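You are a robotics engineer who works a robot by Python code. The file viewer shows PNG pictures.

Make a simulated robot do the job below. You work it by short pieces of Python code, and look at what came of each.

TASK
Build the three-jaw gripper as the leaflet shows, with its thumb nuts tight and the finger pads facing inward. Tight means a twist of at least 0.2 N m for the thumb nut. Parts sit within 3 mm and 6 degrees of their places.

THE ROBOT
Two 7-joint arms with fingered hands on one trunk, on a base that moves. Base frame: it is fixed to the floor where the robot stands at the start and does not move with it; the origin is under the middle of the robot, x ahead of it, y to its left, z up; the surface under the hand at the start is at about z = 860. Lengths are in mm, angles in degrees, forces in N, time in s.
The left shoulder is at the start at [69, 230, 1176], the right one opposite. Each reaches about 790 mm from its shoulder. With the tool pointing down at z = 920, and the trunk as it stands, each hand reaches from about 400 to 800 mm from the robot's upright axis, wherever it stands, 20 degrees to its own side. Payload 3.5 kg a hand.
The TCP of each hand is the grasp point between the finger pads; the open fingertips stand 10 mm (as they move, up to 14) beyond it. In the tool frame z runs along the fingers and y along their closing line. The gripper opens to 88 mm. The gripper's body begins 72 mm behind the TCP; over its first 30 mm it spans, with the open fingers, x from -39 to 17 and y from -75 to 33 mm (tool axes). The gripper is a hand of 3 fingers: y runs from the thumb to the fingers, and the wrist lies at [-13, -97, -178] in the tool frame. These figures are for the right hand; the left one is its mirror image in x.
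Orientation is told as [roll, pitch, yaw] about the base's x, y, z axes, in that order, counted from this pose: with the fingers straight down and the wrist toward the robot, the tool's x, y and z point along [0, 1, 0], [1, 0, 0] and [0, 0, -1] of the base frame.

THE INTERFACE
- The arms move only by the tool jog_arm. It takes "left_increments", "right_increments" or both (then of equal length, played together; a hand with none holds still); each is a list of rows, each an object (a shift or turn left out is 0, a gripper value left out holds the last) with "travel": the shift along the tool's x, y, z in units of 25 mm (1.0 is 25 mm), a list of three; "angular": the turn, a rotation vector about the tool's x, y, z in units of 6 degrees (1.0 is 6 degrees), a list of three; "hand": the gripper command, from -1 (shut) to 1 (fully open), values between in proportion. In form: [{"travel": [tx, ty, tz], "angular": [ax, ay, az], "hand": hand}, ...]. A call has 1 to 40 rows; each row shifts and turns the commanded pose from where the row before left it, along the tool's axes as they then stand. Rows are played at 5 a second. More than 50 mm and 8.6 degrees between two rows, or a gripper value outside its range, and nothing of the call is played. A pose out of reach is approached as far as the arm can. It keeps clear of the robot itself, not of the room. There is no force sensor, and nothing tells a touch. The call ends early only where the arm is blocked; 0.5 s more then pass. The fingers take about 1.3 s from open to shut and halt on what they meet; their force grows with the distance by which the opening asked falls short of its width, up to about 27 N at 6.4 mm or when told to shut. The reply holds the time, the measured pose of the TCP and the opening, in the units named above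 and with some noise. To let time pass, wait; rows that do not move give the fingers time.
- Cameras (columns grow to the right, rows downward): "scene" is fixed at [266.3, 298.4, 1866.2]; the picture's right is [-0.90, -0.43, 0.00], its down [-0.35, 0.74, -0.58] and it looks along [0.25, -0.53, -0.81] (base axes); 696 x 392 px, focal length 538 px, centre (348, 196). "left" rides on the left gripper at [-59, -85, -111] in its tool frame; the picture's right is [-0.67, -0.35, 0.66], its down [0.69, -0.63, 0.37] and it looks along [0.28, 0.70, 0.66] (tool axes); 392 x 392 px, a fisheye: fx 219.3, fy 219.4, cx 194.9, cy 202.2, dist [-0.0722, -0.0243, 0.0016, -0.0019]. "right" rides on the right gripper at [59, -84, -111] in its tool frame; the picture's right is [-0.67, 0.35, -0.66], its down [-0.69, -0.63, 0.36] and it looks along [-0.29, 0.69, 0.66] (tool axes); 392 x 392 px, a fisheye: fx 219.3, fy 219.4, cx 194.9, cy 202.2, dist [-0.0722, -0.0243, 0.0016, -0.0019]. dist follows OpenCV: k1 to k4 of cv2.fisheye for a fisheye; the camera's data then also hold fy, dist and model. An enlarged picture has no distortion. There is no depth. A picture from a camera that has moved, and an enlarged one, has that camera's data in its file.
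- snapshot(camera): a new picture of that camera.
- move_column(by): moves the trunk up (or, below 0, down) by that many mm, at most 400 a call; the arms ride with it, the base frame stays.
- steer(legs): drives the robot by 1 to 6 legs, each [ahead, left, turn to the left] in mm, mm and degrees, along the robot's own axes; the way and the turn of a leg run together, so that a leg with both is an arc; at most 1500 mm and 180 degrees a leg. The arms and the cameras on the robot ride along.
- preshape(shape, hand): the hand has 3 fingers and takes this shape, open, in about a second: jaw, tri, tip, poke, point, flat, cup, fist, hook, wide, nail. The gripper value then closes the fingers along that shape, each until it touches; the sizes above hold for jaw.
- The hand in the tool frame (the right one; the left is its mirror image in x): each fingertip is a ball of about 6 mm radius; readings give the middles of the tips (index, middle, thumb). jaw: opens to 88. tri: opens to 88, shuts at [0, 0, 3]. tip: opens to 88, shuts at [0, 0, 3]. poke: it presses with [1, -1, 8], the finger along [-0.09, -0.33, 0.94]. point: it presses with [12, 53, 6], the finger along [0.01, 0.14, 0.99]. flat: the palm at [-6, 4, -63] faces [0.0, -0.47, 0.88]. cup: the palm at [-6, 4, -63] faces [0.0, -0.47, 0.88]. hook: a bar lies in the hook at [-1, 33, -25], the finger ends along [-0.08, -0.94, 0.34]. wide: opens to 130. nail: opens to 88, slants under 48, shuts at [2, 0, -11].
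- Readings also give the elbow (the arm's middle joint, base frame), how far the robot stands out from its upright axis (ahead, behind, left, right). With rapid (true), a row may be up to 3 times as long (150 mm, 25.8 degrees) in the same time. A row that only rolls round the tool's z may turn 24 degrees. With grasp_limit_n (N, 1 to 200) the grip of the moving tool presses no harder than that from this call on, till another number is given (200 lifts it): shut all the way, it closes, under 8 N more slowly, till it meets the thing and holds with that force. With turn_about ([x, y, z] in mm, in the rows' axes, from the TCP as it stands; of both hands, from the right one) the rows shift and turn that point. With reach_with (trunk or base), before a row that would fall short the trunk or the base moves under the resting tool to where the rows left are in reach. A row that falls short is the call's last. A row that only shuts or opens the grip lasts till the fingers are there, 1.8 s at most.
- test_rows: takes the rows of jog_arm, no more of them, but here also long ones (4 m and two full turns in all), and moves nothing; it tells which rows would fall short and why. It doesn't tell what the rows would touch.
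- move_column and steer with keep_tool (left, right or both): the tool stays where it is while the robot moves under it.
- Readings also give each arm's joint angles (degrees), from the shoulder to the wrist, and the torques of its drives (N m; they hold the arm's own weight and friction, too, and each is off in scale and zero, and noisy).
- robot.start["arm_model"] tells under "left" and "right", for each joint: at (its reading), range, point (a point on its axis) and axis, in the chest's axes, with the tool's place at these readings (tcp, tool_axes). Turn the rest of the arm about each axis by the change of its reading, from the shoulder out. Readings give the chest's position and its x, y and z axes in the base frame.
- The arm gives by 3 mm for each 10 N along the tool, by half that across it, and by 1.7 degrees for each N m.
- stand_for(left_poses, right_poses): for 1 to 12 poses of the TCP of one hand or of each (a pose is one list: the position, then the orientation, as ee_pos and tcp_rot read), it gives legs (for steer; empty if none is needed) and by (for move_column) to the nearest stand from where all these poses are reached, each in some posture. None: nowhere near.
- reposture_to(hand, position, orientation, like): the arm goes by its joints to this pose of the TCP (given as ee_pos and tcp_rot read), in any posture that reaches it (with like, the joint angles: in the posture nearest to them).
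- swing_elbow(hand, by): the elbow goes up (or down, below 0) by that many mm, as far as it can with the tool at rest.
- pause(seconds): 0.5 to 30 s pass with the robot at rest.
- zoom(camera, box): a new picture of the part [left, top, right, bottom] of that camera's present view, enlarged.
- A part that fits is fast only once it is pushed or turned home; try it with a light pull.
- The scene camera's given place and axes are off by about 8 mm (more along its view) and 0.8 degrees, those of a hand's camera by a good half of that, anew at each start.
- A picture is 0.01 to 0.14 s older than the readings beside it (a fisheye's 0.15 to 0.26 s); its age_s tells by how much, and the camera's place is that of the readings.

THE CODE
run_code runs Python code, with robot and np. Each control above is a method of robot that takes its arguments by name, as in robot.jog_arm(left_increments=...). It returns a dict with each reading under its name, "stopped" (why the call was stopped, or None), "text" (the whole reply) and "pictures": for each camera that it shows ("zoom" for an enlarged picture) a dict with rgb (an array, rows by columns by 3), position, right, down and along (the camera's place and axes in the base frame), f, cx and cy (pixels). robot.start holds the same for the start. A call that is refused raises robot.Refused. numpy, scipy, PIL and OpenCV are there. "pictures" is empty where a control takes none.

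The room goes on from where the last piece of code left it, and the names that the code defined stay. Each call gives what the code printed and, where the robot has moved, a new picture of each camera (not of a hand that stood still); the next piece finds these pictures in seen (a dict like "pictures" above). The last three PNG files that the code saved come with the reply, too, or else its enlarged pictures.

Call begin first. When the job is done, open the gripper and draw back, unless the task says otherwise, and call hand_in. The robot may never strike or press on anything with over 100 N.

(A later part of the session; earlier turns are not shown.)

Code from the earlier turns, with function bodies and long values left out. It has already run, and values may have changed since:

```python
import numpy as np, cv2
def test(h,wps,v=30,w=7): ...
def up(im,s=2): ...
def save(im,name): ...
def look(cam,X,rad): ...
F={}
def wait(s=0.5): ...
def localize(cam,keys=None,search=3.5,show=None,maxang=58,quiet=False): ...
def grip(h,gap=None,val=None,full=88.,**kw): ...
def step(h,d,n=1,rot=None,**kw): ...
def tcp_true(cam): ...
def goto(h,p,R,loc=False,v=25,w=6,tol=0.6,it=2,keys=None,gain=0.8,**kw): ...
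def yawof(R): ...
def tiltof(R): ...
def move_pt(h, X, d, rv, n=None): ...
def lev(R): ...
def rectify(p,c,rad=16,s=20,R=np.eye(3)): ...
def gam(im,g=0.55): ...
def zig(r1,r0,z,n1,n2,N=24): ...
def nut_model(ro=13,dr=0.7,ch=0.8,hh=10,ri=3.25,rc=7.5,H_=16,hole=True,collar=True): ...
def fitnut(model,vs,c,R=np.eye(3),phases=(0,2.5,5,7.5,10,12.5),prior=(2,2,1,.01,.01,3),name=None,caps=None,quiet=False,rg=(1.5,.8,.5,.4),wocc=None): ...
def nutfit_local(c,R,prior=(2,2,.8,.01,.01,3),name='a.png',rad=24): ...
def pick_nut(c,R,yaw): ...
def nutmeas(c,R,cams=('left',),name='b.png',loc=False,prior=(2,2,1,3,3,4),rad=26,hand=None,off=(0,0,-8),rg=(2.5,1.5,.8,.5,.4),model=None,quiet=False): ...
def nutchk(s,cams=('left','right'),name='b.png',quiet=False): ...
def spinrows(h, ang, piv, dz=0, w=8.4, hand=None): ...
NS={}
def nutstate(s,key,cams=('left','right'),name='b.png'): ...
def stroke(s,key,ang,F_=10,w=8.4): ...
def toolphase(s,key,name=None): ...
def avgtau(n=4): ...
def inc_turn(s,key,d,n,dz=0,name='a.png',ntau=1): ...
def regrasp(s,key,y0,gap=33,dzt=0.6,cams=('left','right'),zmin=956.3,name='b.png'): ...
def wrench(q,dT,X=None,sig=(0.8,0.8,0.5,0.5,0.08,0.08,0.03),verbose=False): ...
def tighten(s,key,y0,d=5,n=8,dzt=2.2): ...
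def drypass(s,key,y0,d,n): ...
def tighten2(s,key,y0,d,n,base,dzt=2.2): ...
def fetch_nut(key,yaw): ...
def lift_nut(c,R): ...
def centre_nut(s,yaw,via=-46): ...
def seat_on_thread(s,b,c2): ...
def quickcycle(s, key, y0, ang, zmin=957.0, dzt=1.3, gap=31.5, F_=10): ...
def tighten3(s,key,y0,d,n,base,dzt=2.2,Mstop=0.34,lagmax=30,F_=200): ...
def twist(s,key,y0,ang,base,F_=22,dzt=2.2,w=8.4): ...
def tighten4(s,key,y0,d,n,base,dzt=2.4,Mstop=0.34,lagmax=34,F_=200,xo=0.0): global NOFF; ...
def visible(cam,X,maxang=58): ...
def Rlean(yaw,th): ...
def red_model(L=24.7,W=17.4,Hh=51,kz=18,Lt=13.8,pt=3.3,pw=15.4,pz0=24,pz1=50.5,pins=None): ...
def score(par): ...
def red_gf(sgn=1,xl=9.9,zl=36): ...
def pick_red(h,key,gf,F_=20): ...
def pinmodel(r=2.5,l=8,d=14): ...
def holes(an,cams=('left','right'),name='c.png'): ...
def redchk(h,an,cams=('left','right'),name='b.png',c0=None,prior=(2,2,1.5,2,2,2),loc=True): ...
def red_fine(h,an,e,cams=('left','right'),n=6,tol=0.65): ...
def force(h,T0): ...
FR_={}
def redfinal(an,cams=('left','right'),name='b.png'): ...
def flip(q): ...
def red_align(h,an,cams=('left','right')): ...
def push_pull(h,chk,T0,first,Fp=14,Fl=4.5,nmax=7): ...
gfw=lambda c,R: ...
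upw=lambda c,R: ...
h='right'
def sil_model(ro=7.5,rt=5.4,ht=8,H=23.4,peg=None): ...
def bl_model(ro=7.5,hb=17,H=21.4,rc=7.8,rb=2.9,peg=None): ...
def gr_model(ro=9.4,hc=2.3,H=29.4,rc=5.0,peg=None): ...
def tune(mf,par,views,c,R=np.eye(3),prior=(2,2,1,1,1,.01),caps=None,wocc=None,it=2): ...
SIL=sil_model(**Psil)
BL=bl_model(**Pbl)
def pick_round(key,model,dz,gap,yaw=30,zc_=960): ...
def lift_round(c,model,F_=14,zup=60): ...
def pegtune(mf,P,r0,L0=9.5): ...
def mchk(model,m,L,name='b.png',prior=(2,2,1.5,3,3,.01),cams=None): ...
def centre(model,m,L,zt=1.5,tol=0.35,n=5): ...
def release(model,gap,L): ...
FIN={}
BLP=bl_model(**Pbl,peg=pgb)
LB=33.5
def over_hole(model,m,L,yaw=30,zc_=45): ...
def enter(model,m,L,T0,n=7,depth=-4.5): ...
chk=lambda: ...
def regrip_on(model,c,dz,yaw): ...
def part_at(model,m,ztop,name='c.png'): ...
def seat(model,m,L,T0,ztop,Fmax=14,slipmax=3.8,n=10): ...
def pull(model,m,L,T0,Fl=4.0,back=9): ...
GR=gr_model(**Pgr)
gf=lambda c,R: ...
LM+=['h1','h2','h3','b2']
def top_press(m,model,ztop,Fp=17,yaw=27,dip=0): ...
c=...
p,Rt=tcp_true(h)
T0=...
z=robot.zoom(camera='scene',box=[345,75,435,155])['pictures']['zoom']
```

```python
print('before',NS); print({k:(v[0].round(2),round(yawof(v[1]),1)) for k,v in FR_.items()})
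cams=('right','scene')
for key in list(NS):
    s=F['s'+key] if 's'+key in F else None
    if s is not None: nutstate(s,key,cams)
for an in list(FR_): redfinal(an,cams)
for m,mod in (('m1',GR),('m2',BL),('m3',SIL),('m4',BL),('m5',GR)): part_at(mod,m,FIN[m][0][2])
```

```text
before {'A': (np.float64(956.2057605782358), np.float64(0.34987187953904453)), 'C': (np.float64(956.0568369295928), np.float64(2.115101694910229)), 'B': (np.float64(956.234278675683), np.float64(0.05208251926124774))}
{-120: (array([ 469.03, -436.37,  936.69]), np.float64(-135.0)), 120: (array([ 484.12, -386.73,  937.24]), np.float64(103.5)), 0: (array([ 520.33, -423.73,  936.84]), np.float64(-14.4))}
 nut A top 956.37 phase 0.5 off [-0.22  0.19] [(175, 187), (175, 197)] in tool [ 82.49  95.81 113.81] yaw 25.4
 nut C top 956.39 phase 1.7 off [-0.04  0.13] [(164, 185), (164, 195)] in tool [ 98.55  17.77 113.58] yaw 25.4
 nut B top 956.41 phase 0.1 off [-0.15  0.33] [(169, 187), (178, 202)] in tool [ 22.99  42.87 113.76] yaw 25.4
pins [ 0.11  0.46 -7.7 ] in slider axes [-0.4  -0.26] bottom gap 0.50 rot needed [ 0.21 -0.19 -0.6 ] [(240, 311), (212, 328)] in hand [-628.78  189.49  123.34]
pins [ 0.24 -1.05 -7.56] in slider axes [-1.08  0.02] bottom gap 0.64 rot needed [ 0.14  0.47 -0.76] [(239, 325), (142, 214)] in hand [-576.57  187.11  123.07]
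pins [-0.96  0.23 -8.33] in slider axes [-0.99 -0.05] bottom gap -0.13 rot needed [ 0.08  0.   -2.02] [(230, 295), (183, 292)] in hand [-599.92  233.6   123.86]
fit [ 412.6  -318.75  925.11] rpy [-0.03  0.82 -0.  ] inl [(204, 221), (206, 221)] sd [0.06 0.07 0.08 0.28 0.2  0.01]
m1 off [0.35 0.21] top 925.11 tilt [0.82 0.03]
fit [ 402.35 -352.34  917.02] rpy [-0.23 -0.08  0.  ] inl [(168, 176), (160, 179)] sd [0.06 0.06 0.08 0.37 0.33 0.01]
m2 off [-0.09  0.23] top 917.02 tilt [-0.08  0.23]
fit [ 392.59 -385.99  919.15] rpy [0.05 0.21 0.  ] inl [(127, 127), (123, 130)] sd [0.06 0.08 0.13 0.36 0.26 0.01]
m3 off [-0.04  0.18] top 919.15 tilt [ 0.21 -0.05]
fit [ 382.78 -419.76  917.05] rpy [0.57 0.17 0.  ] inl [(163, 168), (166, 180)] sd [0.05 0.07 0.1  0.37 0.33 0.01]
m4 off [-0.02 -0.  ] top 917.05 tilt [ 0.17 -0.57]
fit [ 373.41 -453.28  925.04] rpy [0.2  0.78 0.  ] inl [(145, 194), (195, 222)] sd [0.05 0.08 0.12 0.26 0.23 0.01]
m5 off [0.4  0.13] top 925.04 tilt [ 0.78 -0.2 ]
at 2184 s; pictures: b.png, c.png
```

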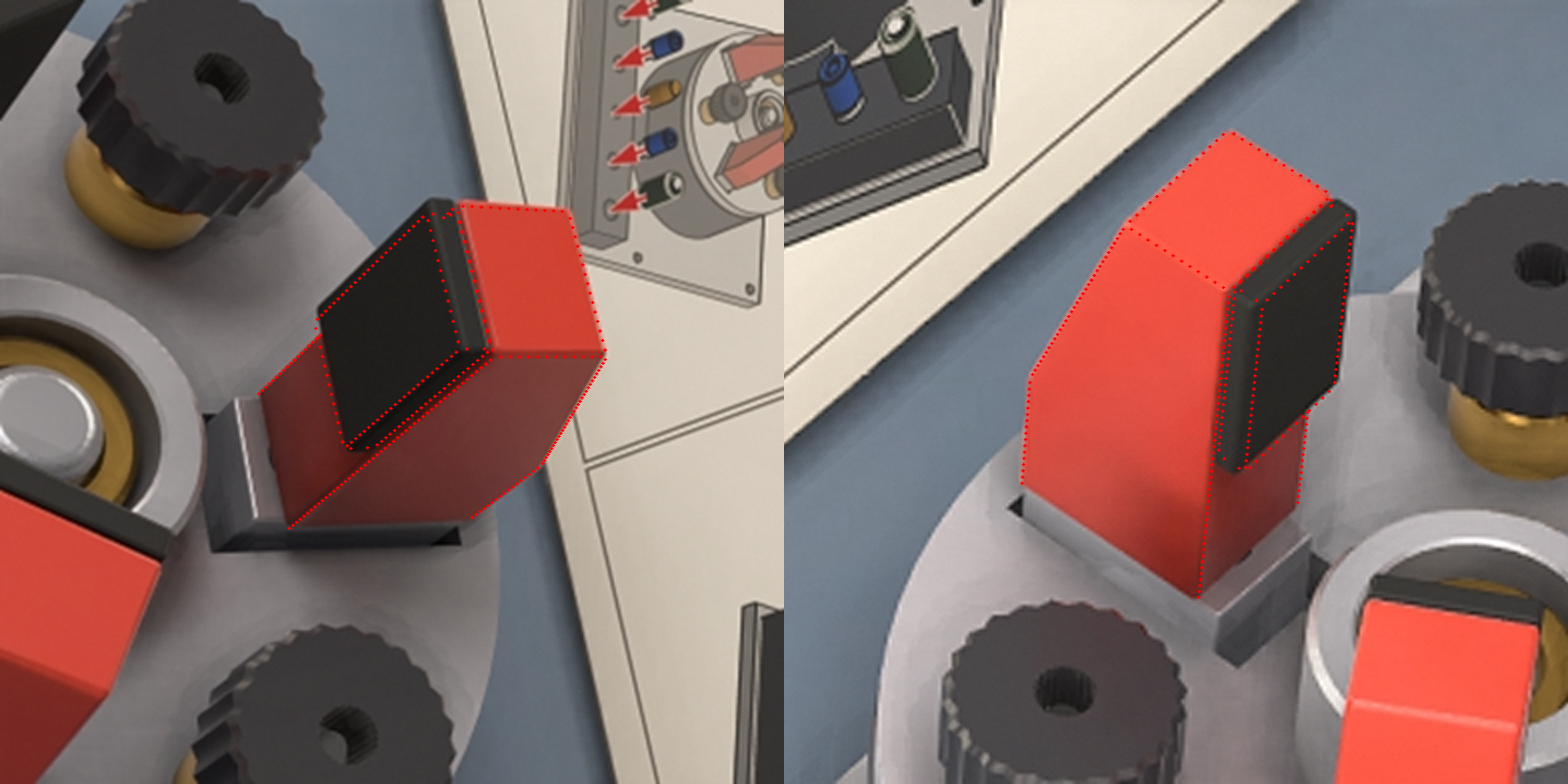

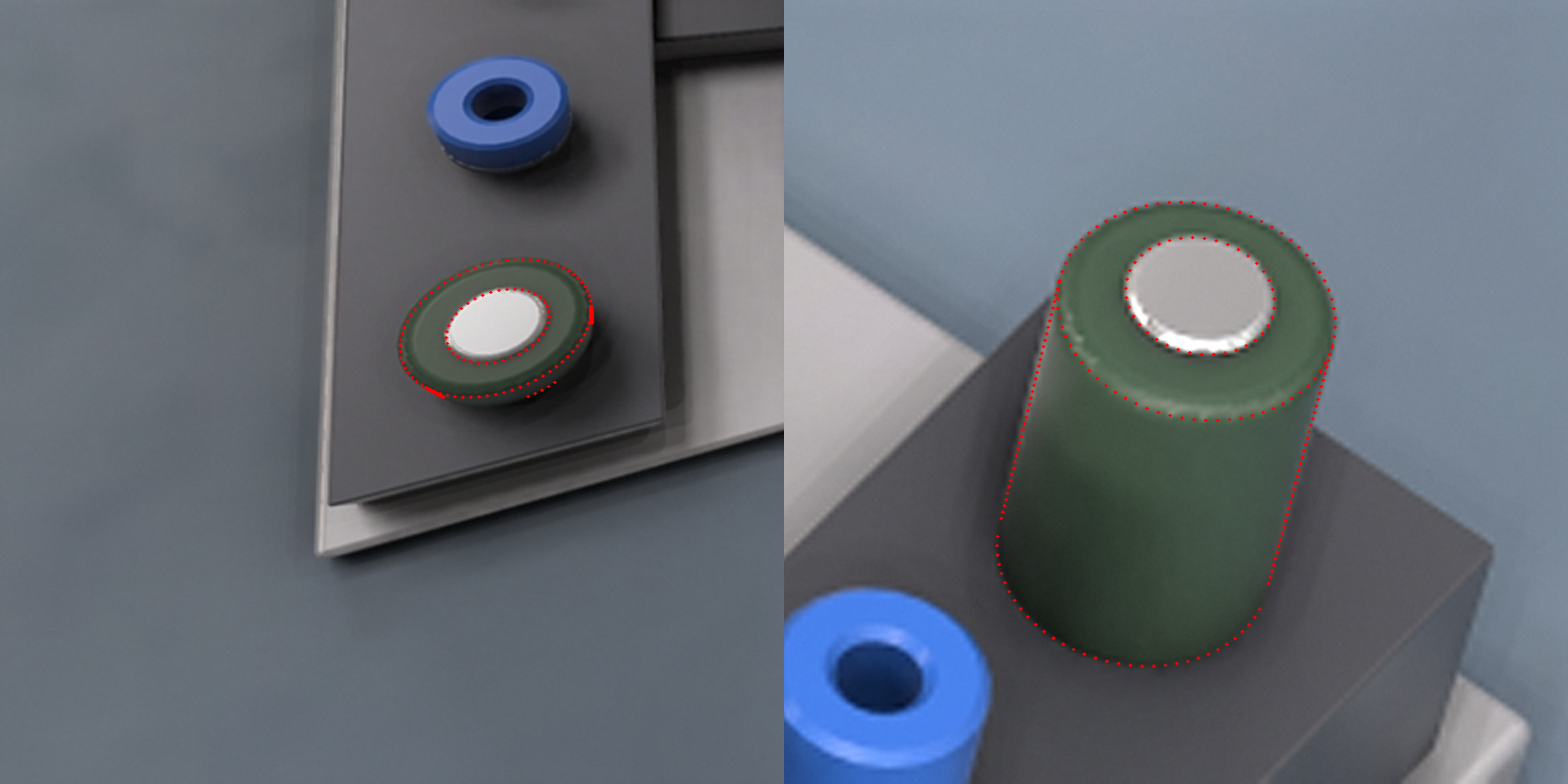

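```python
t=test('right',[((410,-530,1120),15)]); print(t[:200])
if t.startswith('every'): goto('right',(410,-530,1120),15,it=1)
t=test('left',[((450,200,1120),-20)]); print(t[:200])
if t.startswith('every'): goto('left',(450,200,1120),-20,it=1)
grip('right',val=1); grip('left',val=1); wait(2.0)
p=robot.snapshot(camera='scene')['pictures']['scene']; save(up(p['rgb'],2),'a.png')
save(up(look('scene',(450,-395,915),150)['rgb'],2),'b.png')
```

```text
every row is in reach
right fingertips at the last pose, as now bent (base frame): [[422.0, -518.0, 1119.0], [426.0, -533.0, 1119.0], [393.0, -534.0, 1119.0]]
right at [ 409.2  -527.51 1121.93] [ 0.08 -0.08 14.81] err [-0.8   2.49  1.93] q [102.9, 86.0, -57.7, 102.5, 129.4, -88.7, 39.9]
every row is in reach
left fingertips at the last pose, as now bent (base frame): [[463.0, 189.0, 1117.0], [469.0, 202.0, 1117.0], [429.0, 209.0, 1118.0]]
left at [ 451.18  200.4  1121.19] [ -0.04   0.05 -19.93] err [1.18 0.4  1.19] q [114.8, 135.1, -72.4, 117.2, 139.5, -94.7, 37.6]
right gap 83.5 [[8.0, 49.0, 2.0], [-6.2, 49.6, 3.9], [-0.4, -50.2, 1.5]]
left gap 87.8 [[-6.4, 48.5, 1.9], [7.1, 50.5, 3.2], [0.1, -49.8, 1.1]]
at 2191 s; pictures: scene, right, left, a.png, b.png
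```

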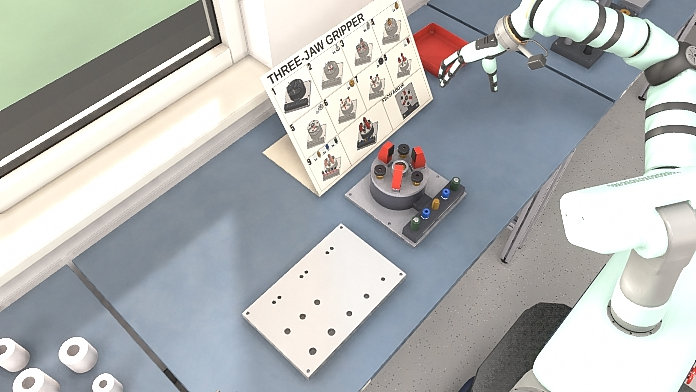

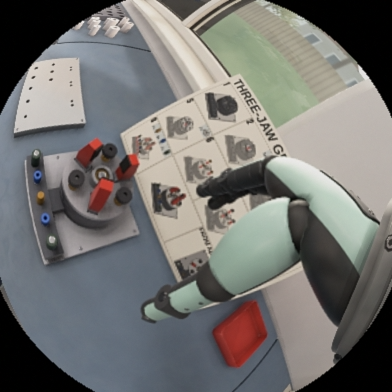

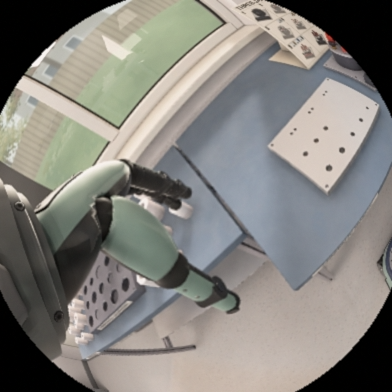

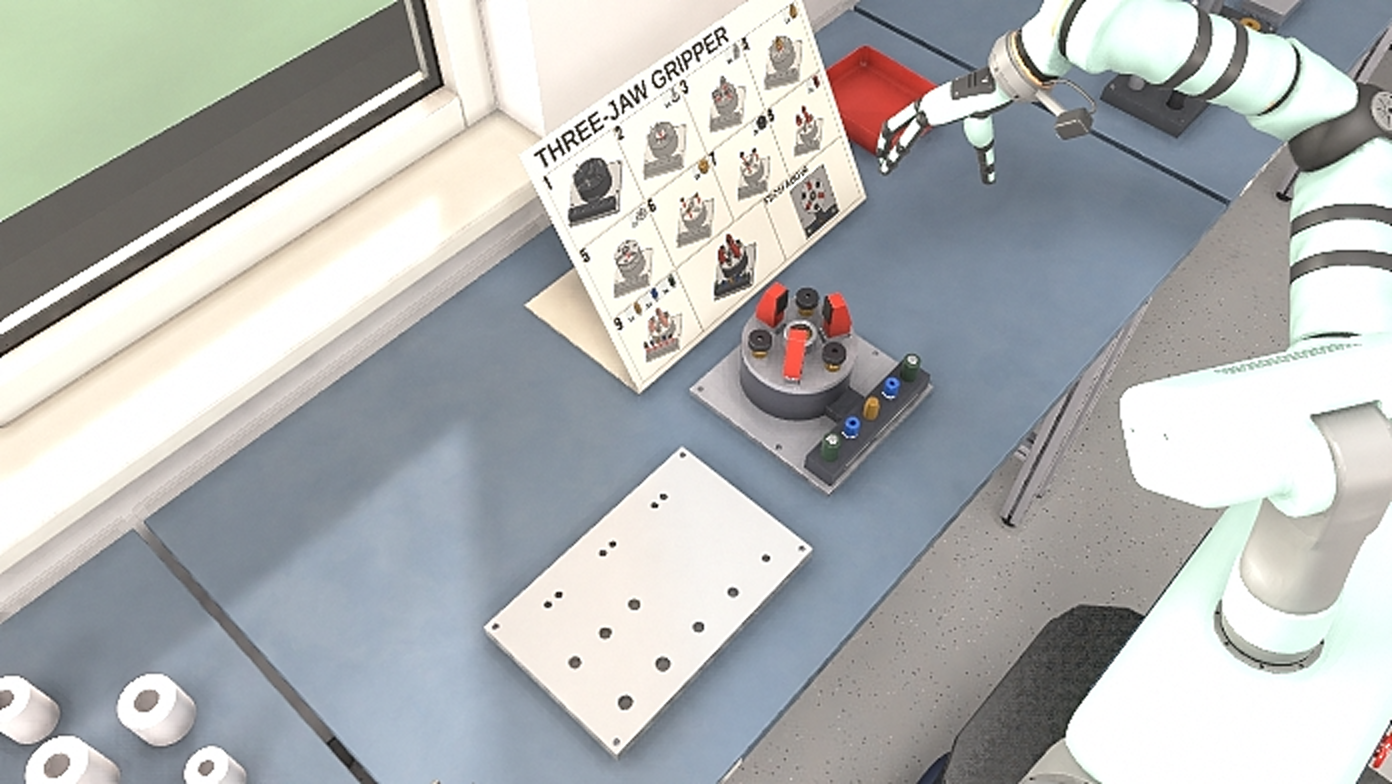

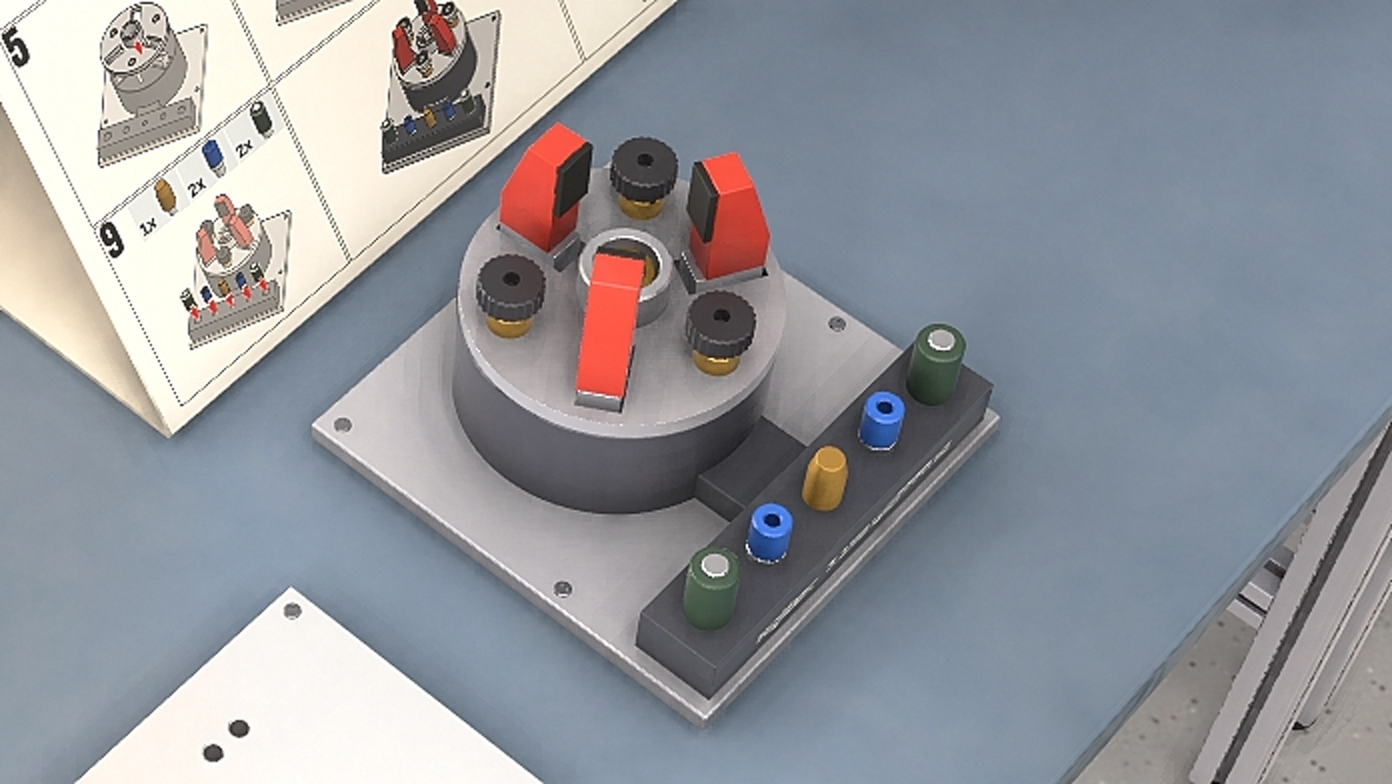

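Request:
hand_in()

```text
Handed in.
```

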